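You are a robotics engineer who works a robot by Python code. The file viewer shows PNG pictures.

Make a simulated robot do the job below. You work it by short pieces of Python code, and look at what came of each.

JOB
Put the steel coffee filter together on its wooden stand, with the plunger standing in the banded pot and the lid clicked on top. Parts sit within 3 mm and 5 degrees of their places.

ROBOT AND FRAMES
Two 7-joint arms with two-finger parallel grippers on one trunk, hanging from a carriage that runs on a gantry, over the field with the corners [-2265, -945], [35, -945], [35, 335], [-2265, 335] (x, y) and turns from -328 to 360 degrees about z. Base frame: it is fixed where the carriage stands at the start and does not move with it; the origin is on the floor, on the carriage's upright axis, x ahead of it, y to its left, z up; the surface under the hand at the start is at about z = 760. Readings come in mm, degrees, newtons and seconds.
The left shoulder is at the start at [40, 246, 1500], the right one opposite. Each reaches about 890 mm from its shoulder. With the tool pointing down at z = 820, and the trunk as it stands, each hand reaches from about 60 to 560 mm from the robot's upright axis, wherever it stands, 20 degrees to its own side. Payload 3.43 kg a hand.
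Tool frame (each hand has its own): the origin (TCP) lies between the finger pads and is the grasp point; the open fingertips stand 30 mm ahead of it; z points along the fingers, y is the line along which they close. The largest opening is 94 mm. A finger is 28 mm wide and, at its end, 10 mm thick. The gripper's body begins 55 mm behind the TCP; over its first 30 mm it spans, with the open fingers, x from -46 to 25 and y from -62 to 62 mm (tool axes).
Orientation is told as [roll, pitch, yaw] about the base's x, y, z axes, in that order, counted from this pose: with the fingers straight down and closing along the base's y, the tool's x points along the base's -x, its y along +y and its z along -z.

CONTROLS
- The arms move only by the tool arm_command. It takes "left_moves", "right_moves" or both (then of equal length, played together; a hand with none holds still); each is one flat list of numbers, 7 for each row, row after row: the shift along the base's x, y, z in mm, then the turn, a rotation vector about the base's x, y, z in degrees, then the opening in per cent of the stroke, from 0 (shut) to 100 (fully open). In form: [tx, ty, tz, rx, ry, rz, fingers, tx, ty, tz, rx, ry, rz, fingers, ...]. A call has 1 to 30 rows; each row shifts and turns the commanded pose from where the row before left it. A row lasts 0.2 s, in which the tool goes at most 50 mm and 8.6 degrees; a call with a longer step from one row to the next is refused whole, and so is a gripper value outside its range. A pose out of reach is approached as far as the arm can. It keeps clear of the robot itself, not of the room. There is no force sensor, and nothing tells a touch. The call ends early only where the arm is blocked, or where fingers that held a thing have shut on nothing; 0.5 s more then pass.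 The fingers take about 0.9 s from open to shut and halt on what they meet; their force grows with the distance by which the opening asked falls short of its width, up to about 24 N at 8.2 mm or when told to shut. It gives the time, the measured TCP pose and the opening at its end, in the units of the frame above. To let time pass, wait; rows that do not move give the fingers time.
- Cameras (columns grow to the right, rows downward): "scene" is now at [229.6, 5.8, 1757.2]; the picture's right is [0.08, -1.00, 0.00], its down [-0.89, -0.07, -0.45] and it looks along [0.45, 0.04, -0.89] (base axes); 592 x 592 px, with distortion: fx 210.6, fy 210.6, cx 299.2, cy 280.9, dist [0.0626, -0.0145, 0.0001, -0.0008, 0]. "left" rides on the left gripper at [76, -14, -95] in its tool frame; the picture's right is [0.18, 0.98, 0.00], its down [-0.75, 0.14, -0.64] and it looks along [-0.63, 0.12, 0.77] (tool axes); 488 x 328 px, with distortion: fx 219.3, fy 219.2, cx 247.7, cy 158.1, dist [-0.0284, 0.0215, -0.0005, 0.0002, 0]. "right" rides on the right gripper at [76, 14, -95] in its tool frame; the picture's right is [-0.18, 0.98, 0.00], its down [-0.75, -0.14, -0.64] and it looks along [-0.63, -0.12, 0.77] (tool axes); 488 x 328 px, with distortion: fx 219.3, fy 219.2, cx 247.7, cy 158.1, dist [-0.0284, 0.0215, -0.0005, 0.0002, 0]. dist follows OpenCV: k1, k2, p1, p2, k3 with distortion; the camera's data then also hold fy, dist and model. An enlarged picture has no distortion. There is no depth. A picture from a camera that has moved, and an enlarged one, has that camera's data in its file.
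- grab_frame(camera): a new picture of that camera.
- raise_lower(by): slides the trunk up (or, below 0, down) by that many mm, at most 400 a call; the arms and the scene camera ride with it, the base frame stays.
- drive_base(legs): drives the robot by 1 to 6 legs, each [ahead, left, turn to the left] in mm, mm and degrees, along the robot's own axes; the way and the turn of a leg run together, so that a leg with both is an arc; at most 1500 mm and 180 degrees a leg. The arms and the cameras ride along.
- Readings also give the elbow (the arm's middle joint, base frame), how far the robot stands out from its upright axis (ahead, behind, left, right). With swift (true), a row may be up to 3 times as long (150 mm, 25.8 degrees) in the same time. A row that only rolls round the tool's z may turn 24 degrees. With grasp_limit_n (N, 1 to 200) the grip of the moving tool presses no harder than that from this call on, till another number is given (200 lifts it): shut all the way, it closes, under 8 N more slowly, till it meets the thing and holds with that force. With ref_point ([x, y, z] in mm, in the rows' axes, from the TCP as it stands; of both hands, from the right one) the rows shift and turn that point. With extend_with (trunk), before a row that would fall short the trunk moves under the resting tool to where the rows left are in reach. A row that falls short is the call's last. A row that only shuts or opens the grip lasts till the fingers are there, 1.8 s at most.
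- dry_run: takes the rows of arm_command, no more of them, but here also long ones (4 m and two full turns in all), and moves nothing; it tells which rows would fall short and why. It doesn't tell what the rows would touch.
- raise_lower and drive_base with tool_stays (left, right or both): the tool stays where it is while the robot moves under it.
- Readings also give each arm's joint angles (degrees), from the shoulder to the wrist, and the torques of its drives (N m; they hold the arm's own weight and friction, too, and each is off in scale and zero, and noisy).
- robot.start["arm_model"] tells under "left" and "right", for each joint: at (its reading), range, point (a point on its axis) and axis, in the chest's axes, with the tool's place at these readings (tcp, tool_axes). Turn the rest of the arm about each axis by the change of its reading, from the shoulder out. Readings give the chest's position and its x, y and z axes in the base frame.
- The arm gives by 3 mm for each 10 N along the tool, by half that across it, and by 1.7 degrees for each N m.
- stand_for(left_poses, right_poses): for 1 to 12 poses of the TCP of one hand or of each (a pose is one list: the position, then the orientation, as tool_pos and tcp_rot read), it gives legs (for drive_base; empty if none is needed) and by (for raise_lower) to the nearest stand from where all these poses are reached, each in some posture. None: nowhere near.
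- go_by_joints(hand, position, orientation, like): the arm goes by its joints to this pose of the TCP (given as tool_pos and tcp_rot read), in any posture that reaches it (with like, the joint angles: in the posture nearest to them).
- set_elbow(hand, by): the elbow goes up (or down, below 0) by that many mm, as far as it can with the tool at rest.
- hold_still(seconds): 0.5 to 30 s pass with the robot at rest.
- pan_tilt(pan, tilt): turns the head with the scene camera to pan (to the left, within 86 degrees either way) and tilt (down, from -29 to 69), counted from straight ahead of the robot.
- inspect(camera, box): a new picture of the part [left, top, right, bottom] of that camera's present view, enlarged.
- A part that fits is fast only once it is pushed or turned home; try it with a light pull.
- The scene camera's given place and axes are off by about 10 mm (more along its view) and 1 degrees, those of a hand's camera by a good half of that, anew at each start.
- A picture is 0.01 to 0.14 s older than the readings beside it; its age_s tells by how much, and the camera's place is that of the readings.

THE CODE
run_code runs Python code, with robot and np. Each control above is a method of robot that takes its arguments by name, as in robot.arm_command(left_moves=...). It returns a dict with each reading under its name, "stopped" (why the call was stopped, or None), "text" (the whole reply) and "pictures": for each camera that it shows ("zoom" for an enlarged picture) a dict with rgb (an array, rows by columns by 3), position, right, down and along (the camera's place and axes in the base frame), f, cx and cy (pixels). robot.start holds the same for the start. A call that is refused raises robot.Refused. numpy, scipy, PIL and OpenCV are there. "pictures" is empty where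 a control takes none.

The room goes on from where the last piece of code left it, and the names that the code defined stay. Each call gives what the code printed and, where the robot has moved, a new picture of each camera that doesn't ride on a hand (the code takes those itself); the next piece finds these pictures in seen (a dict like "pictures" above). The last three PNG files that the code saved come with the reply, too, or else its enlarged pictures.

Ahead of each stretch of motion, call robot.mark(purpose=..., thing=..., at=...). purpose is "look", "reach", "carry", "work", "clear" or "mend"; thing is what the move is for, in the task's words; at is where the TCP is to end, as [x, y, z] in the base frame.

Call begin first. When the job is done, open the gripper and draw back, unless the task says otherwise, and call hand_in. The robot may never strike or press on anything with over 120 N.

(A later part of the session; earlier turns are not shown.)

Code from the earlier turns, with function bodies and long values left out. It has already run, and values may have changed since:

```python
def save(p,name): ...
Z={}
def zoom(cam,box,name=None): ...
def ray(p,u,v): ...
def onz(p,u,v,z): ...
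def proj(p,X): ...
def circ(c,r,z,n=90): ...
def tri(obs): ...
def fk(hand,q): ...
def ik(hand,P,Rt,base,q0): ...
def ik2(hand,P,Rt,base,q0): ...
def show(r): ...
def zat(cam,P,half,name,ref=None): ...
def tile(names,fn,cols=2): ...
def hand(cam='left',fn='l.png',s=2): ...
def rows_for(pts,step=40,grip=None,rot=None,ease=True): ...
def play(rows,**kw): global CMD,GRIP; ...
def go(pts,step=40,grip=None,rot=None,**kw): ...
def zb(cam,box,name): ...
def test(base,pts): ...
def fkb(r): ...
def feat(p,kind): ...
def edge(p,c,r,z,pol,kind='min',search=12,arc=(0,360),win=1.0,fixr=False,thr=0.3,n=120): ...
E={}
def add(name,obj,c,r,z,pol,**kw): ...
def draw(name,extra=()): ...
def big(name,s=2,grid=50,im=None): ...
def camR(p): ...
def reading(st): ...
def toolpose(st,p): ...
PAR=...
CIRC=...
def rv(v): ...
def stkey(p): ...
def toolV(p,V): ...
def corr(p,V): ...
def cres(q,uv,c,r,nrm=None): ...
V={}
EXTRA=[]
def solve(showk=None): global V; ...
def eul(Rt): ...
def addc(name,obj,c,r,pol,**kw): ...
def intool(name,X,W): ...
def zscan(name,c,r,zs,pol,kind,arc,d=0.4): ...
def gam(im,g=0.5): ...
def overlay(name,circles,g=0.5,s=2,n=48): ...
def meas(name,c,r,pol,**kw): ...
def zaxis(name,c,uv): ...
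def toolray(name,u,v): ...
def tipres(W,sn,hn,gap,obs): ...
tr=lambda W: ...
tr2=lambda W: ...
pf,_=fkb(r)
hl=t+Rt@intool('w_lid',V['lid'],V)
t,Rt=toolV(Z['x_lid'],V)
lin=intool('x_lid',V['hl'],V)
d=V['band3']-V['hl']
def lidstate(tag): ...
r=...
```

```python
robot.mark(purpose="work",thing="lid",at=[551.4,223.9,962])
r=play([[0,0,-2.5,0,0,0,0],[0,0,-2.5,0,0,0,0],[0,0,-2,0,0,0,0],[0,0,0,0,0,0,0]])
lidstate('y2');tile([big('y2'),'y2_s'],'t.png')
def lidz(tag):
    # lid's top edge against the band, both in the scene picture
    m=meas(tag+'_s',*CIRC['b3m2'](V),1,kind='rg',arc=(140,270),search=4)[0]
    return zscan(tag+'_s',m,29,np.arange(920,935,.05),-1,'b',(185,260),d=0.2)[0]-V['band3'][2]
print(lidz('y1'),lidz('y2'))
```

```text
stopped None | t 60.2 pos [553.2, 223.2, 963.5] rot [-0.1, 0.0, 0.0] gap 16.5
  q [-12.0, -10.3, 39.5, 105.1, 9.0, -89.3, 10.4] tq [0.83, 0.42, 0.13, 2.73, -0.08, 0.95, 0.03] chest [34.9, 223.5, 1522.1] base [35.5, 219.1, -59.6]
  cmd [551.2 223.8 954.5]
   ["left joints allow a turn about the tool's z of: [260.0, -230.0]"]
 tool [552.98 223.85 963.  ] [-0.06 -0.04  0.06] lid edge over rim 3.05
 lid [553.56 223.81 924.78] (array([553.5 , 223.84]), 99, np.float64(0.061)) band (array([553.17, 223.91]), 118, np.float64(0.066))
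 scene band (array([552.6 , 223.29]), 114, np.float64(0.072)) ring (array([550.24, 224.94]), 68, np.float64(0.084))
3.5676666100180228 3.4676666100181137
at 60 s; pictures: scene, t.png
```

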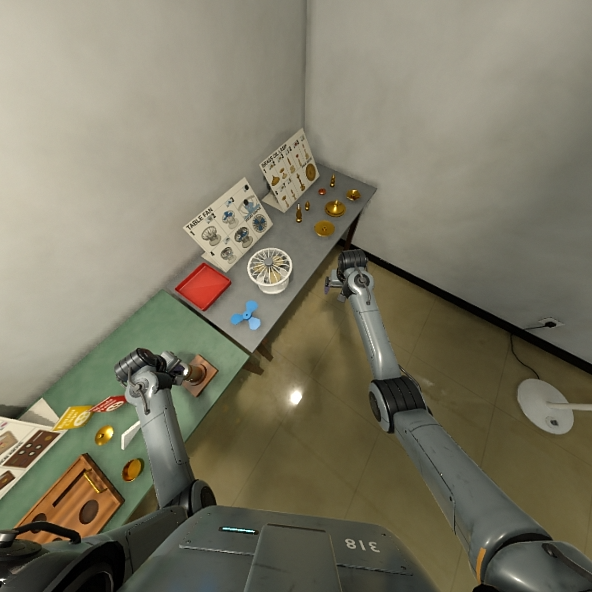

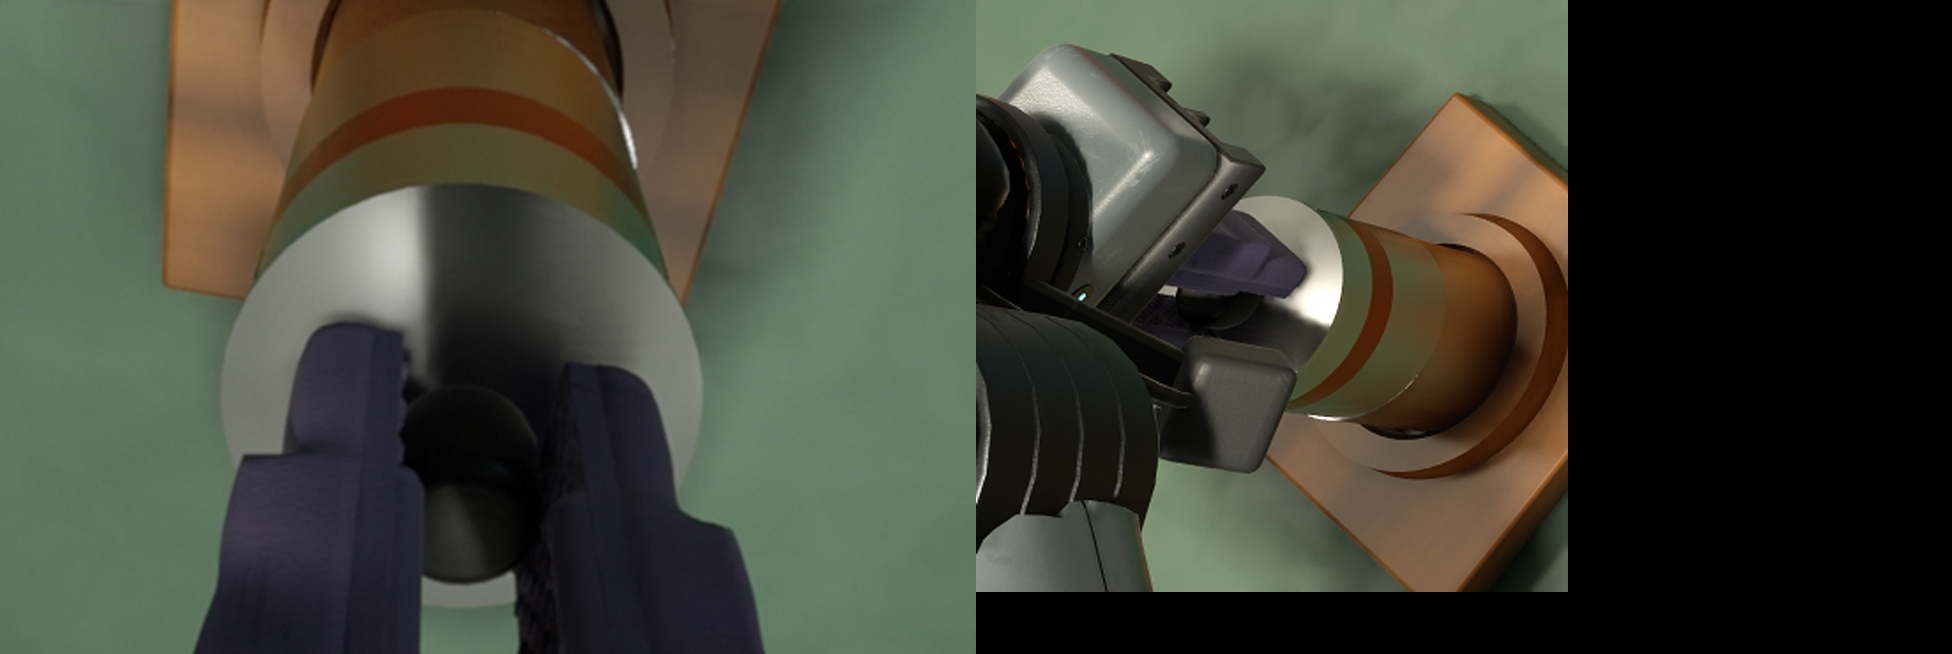

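```python
r=play([[-0.3,0.2,5,0,0,0,0],[0,0,4,0,0,0,0],[0,0,3,0,0,0,0]])
lidstate('y3');tile([big('y3'),'y3_s'],'t.png');print(lidz('y3'))
```

```text
stopped None | t 61.3 pos [550.5, 224.4, 966.1] rot [-0.1, 0.1, 0.1] gap 16.5
  q [-12.2, -10.4, 39.5, 105.9, 9.0, -90.0, 10.3] tq [3.32, 3.12, 0.15, 10.65, 0.02, -0.03, 0.08] chest [34.4, 223.3, 1521.8] base [35.6, 219.1, -59.6]
  cmd [550.9 224.  966.5]
   ["left joints allow a turn about the tool's z of: [250.0, -220.0]"]
 tool [550.59 224.67 966.19] [-0.08  0.12  0.07] lid edge over rim 6.23
 lid [551.06 224.62 927.97] (array([551.04, 224.63]), 99, np.float64(0.061)) band (array([551.62, 224.89]), 115, np.float64(0.103))
 scene band (array([551.97, 224.54]), 115, np.float64(0.076)) ring (array([550.14, 224.96]), 70, np.float64(0.08))
3.5676666100180228
at 61 s; pictures: scene, t.png
```

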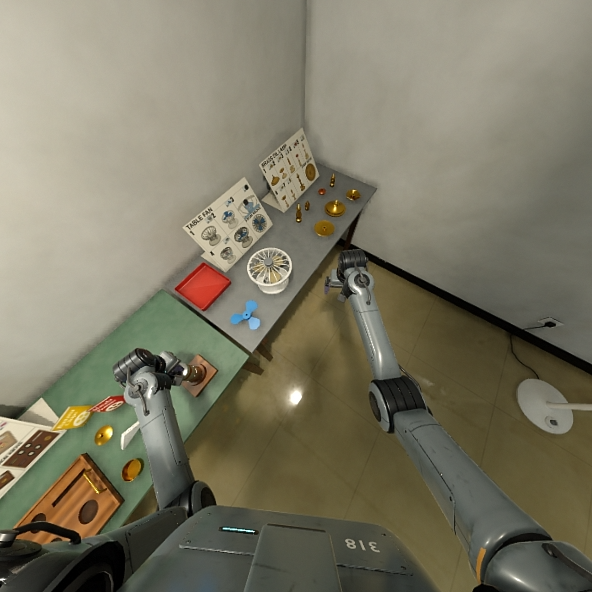

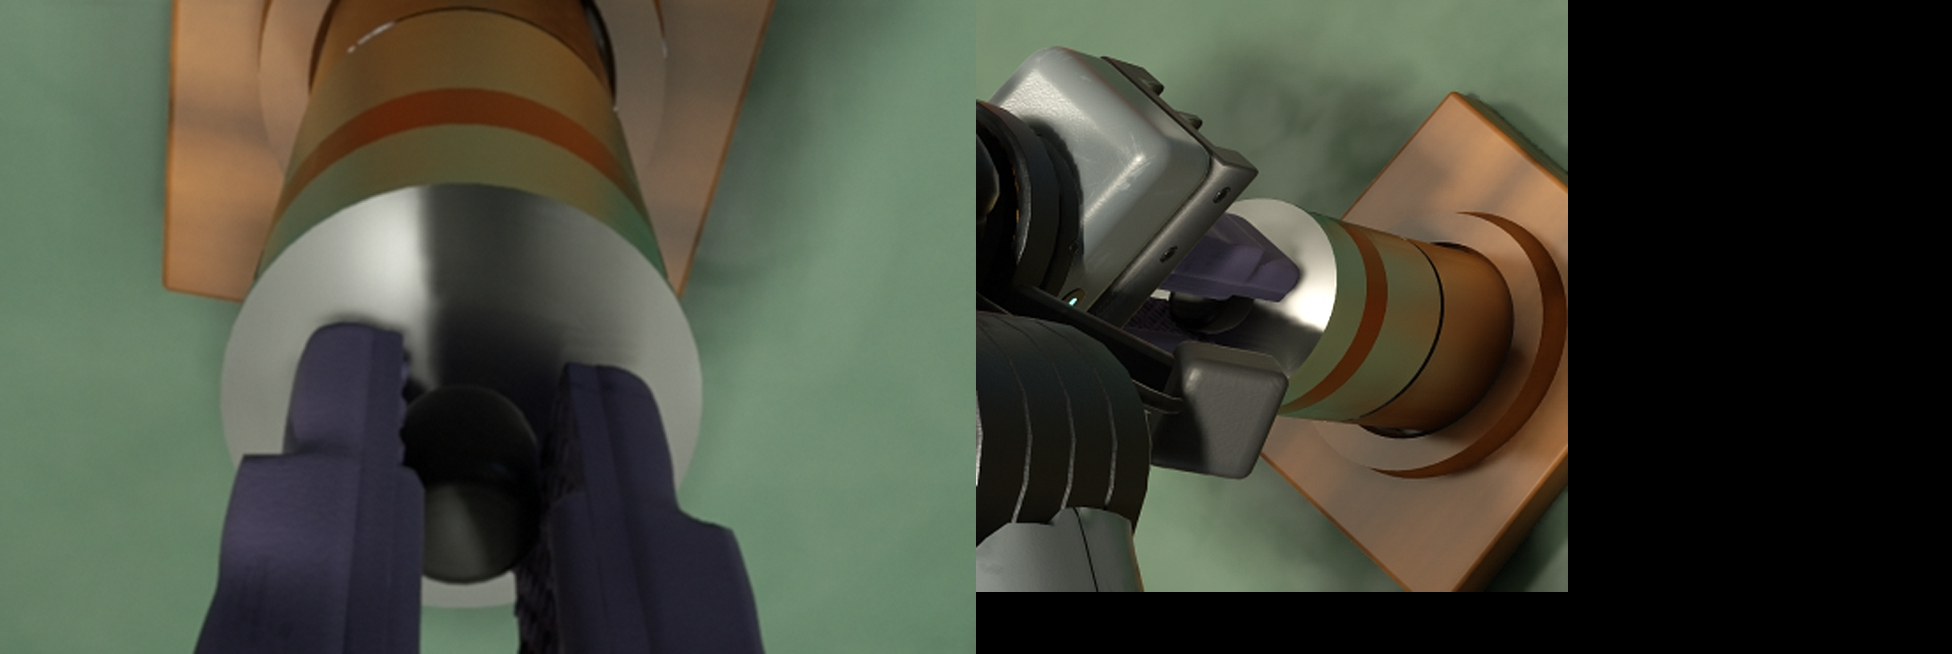

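```python
r=play([[-0.3,0.1,-2.5,0,0,0,0],[0,0,-2.2,0,0,0,0]])
lidstate('y4')
robot.mark(purpose="clear",thing="lid",at=[555,224,1070])
r=play([[0,0,0.5,0,0,0,45],[0,0,0,0,0,0,45]])
r=go([[551,224,1000],[555,224,1070]],step=35,grip=100)
zb('left',[190,12,312,94],'z_top');zat('scene',[552,224,855],36,'z_s');tile([big('z_top'),'z_s'],'t.png')
```

```text
stopped None | t 62.0 pos [550.2, 224.3, 962.2] rot [-0.1, 0.0, 0.1] gap 16.5
  q [-12.1, -10.5, 39.5, 105.4, 8.9, -89.4, 10.3] tq [3.77, 3.01, 0.73, 8.3, -0.01, 0.13, -0.01] chest [34.5, 223.4, 1521.9] base [35.5, 219.1, -59.6]
  cmd [550.6 224.1 961.8]
   ["left joints allow a turn about the tool's z of: [250.0, -220.0]"]
 tool [549.97 224.21 962.65] [-0.12  0.02  0.03] lid edge over rim 2.69
 lid [550.5  224.13 924.42] (array([550.48, 224.12]), 99, np.float64(0.046)) band (array([550.14, 224.14]), 118, np.float64(0.055))
 scene band (array([550.77, 223.79]), 114, np.float64(0.081)) ring (array([550.3 , 224.98]), 70, np.float64(0.086))
stopped None | t 63.2 pos [549.7, 224.7, 962.6] rot [-0.2, 0.0, 0.1] gap 42.6
  q [-12.0, -10.6, 39.7, 105.3, 8.9, -89.3, 10.2] tq [3.45, 2.77, 0.26, 9.86, 0.03, 0.05, 0.03] chest [34.5, 223.3, 1521.8] base [35.6, 219.1, -59.6]
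  cmd [550.6 224.1 962.3]
   ["left joints allow a turn about the tool's z of: [250.0, -220.0]"]
stopped None | t 64.7 pos [553.1, 223.6, 1069.0] rot [-0.2, -0.1, 0.0] gap 93.9
  q [-13.0, -7.1, 37.9, 121.1, 9.4, -106.6, 12.5] tq [3.81, 4.51, 0.61, 9.16, 0.01, 0.03, 0.12] chest [34.4, 223.3, 1521.8] base [35.6, 219.1, -59.6]
  cmd [ 555.  224. 1070.]
   ["left joints allow a turn about the tool's z of: [0.0, -180.0]"]
at 65 s; pictures: scene, t.png
```

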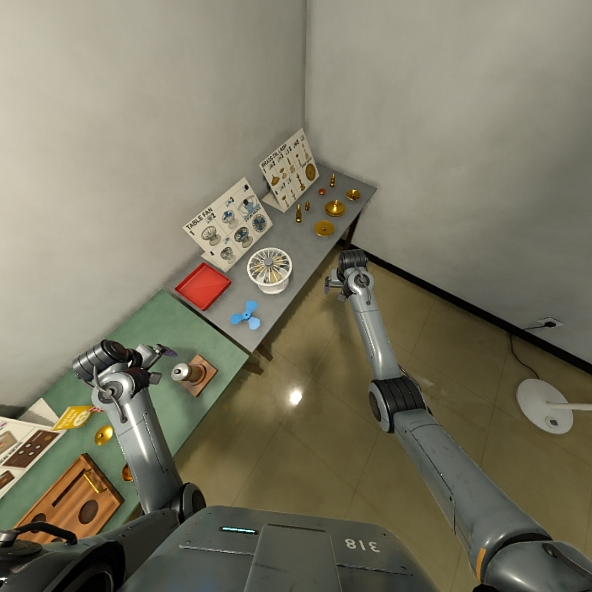

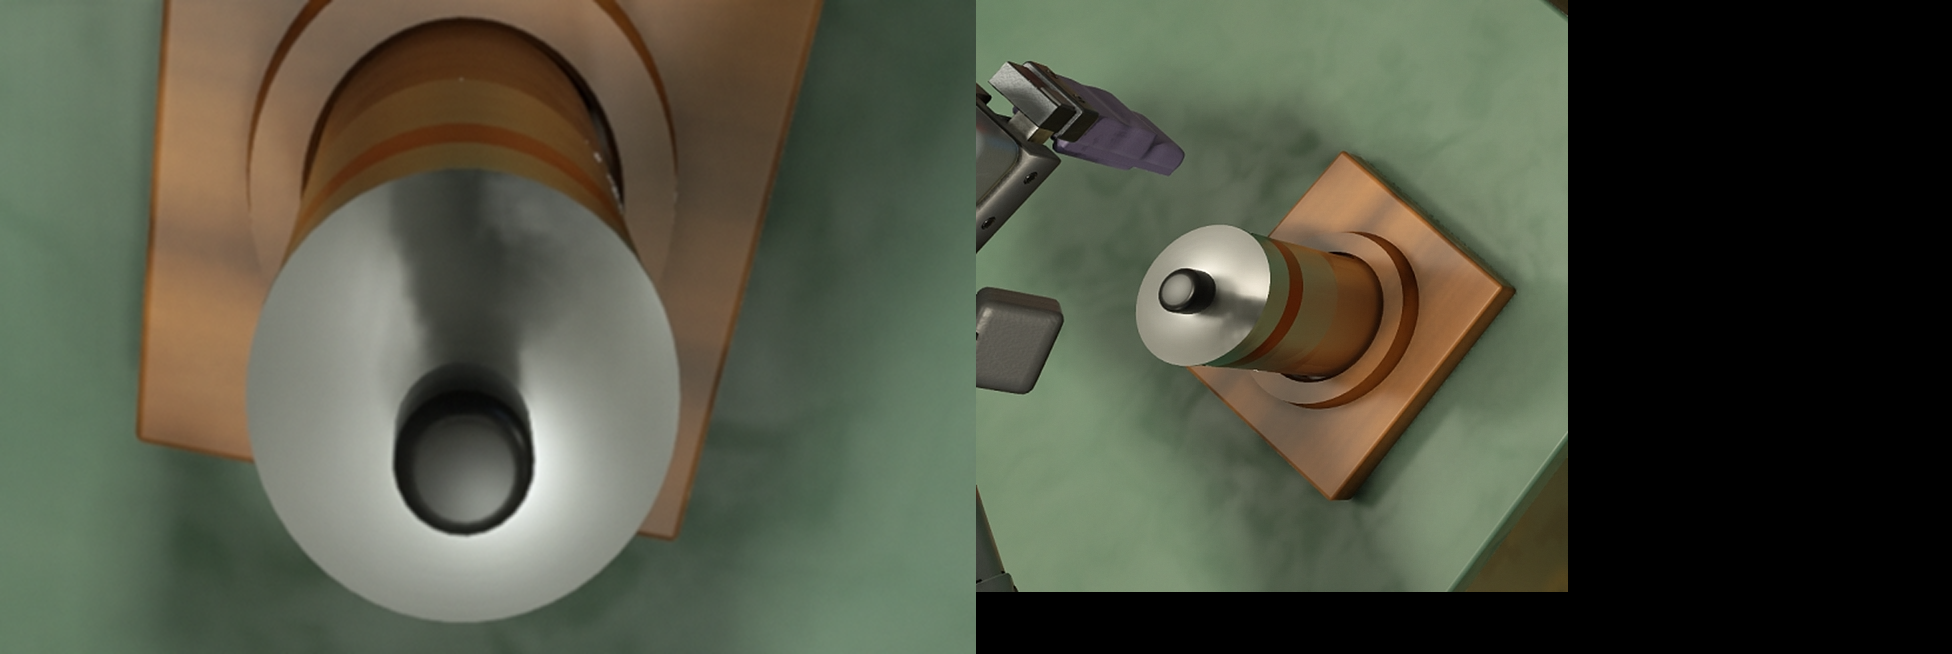

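```python
zat('scene',[552,224,865],24,'z_s2')
lf=V['band3']+[0,0,3]
for n in ('z_top','z_s2'):
    print(n,'ring',meas(n,V['ringin'],30.5,1,kind='b',arc=(120,260)),'band',meas(n,*CIRC['b3m2'](V),1,kind='rg',arc=(140,240)),'lid',meas(n,lf,29,-1,kind='b'))
print('seam',zscan('z_s2',V['band3']-[0.5,0,0],28,np.arange(845,860,.1),1,'rg',(160,250),d=0.3),V['plain2'][2])
zb('scene',[20,220,320,520],'z_all');tile(['z_s2','z_all'],'t.png')
```

```text
z_top ring (array([549.25, 225.38]), 120, np.float64(0.071)) band (array([551.69, 225.98]), 69, np.float64(0.131)) lid (array([548.92, 224.58]), 110, np.float64(0.058))
z_s2 ring (array([550.4 , 224.96]), 120, np.float64(0.08)) band (array([550.05, 224.03]), 120, np.float64(0.061)) lid (array([550.11, 224.03]), 114, np.float64(0.077))
seam (850.3, 4.9) 851.78251810216
at 65 s; pictures: t.png
```

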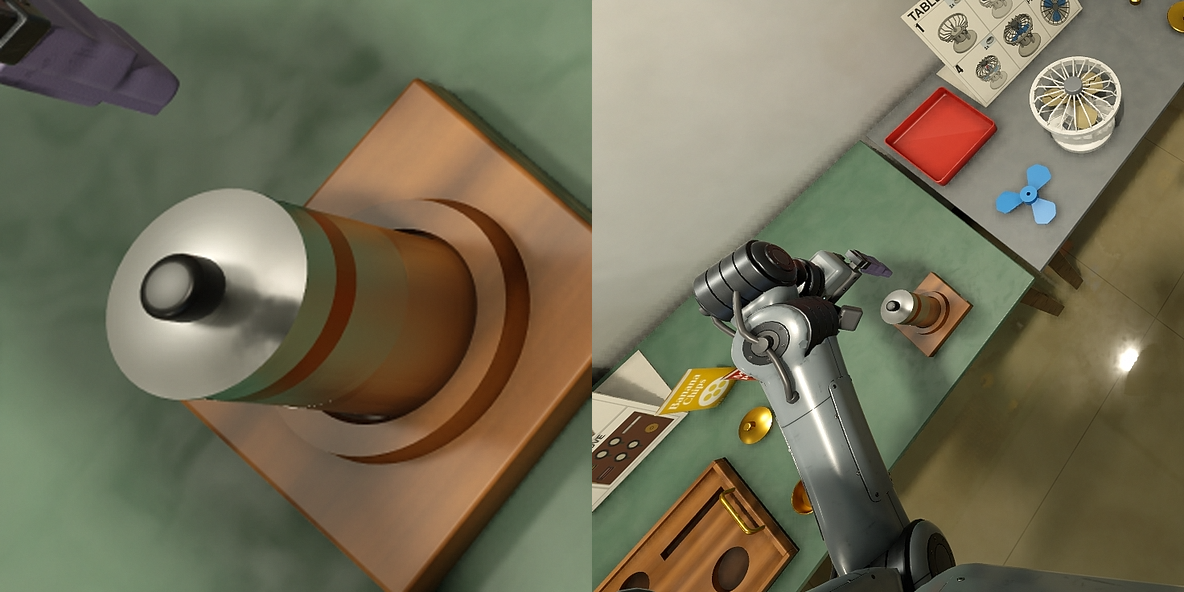

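Request:
hand_in()

```text
Handed in.
```

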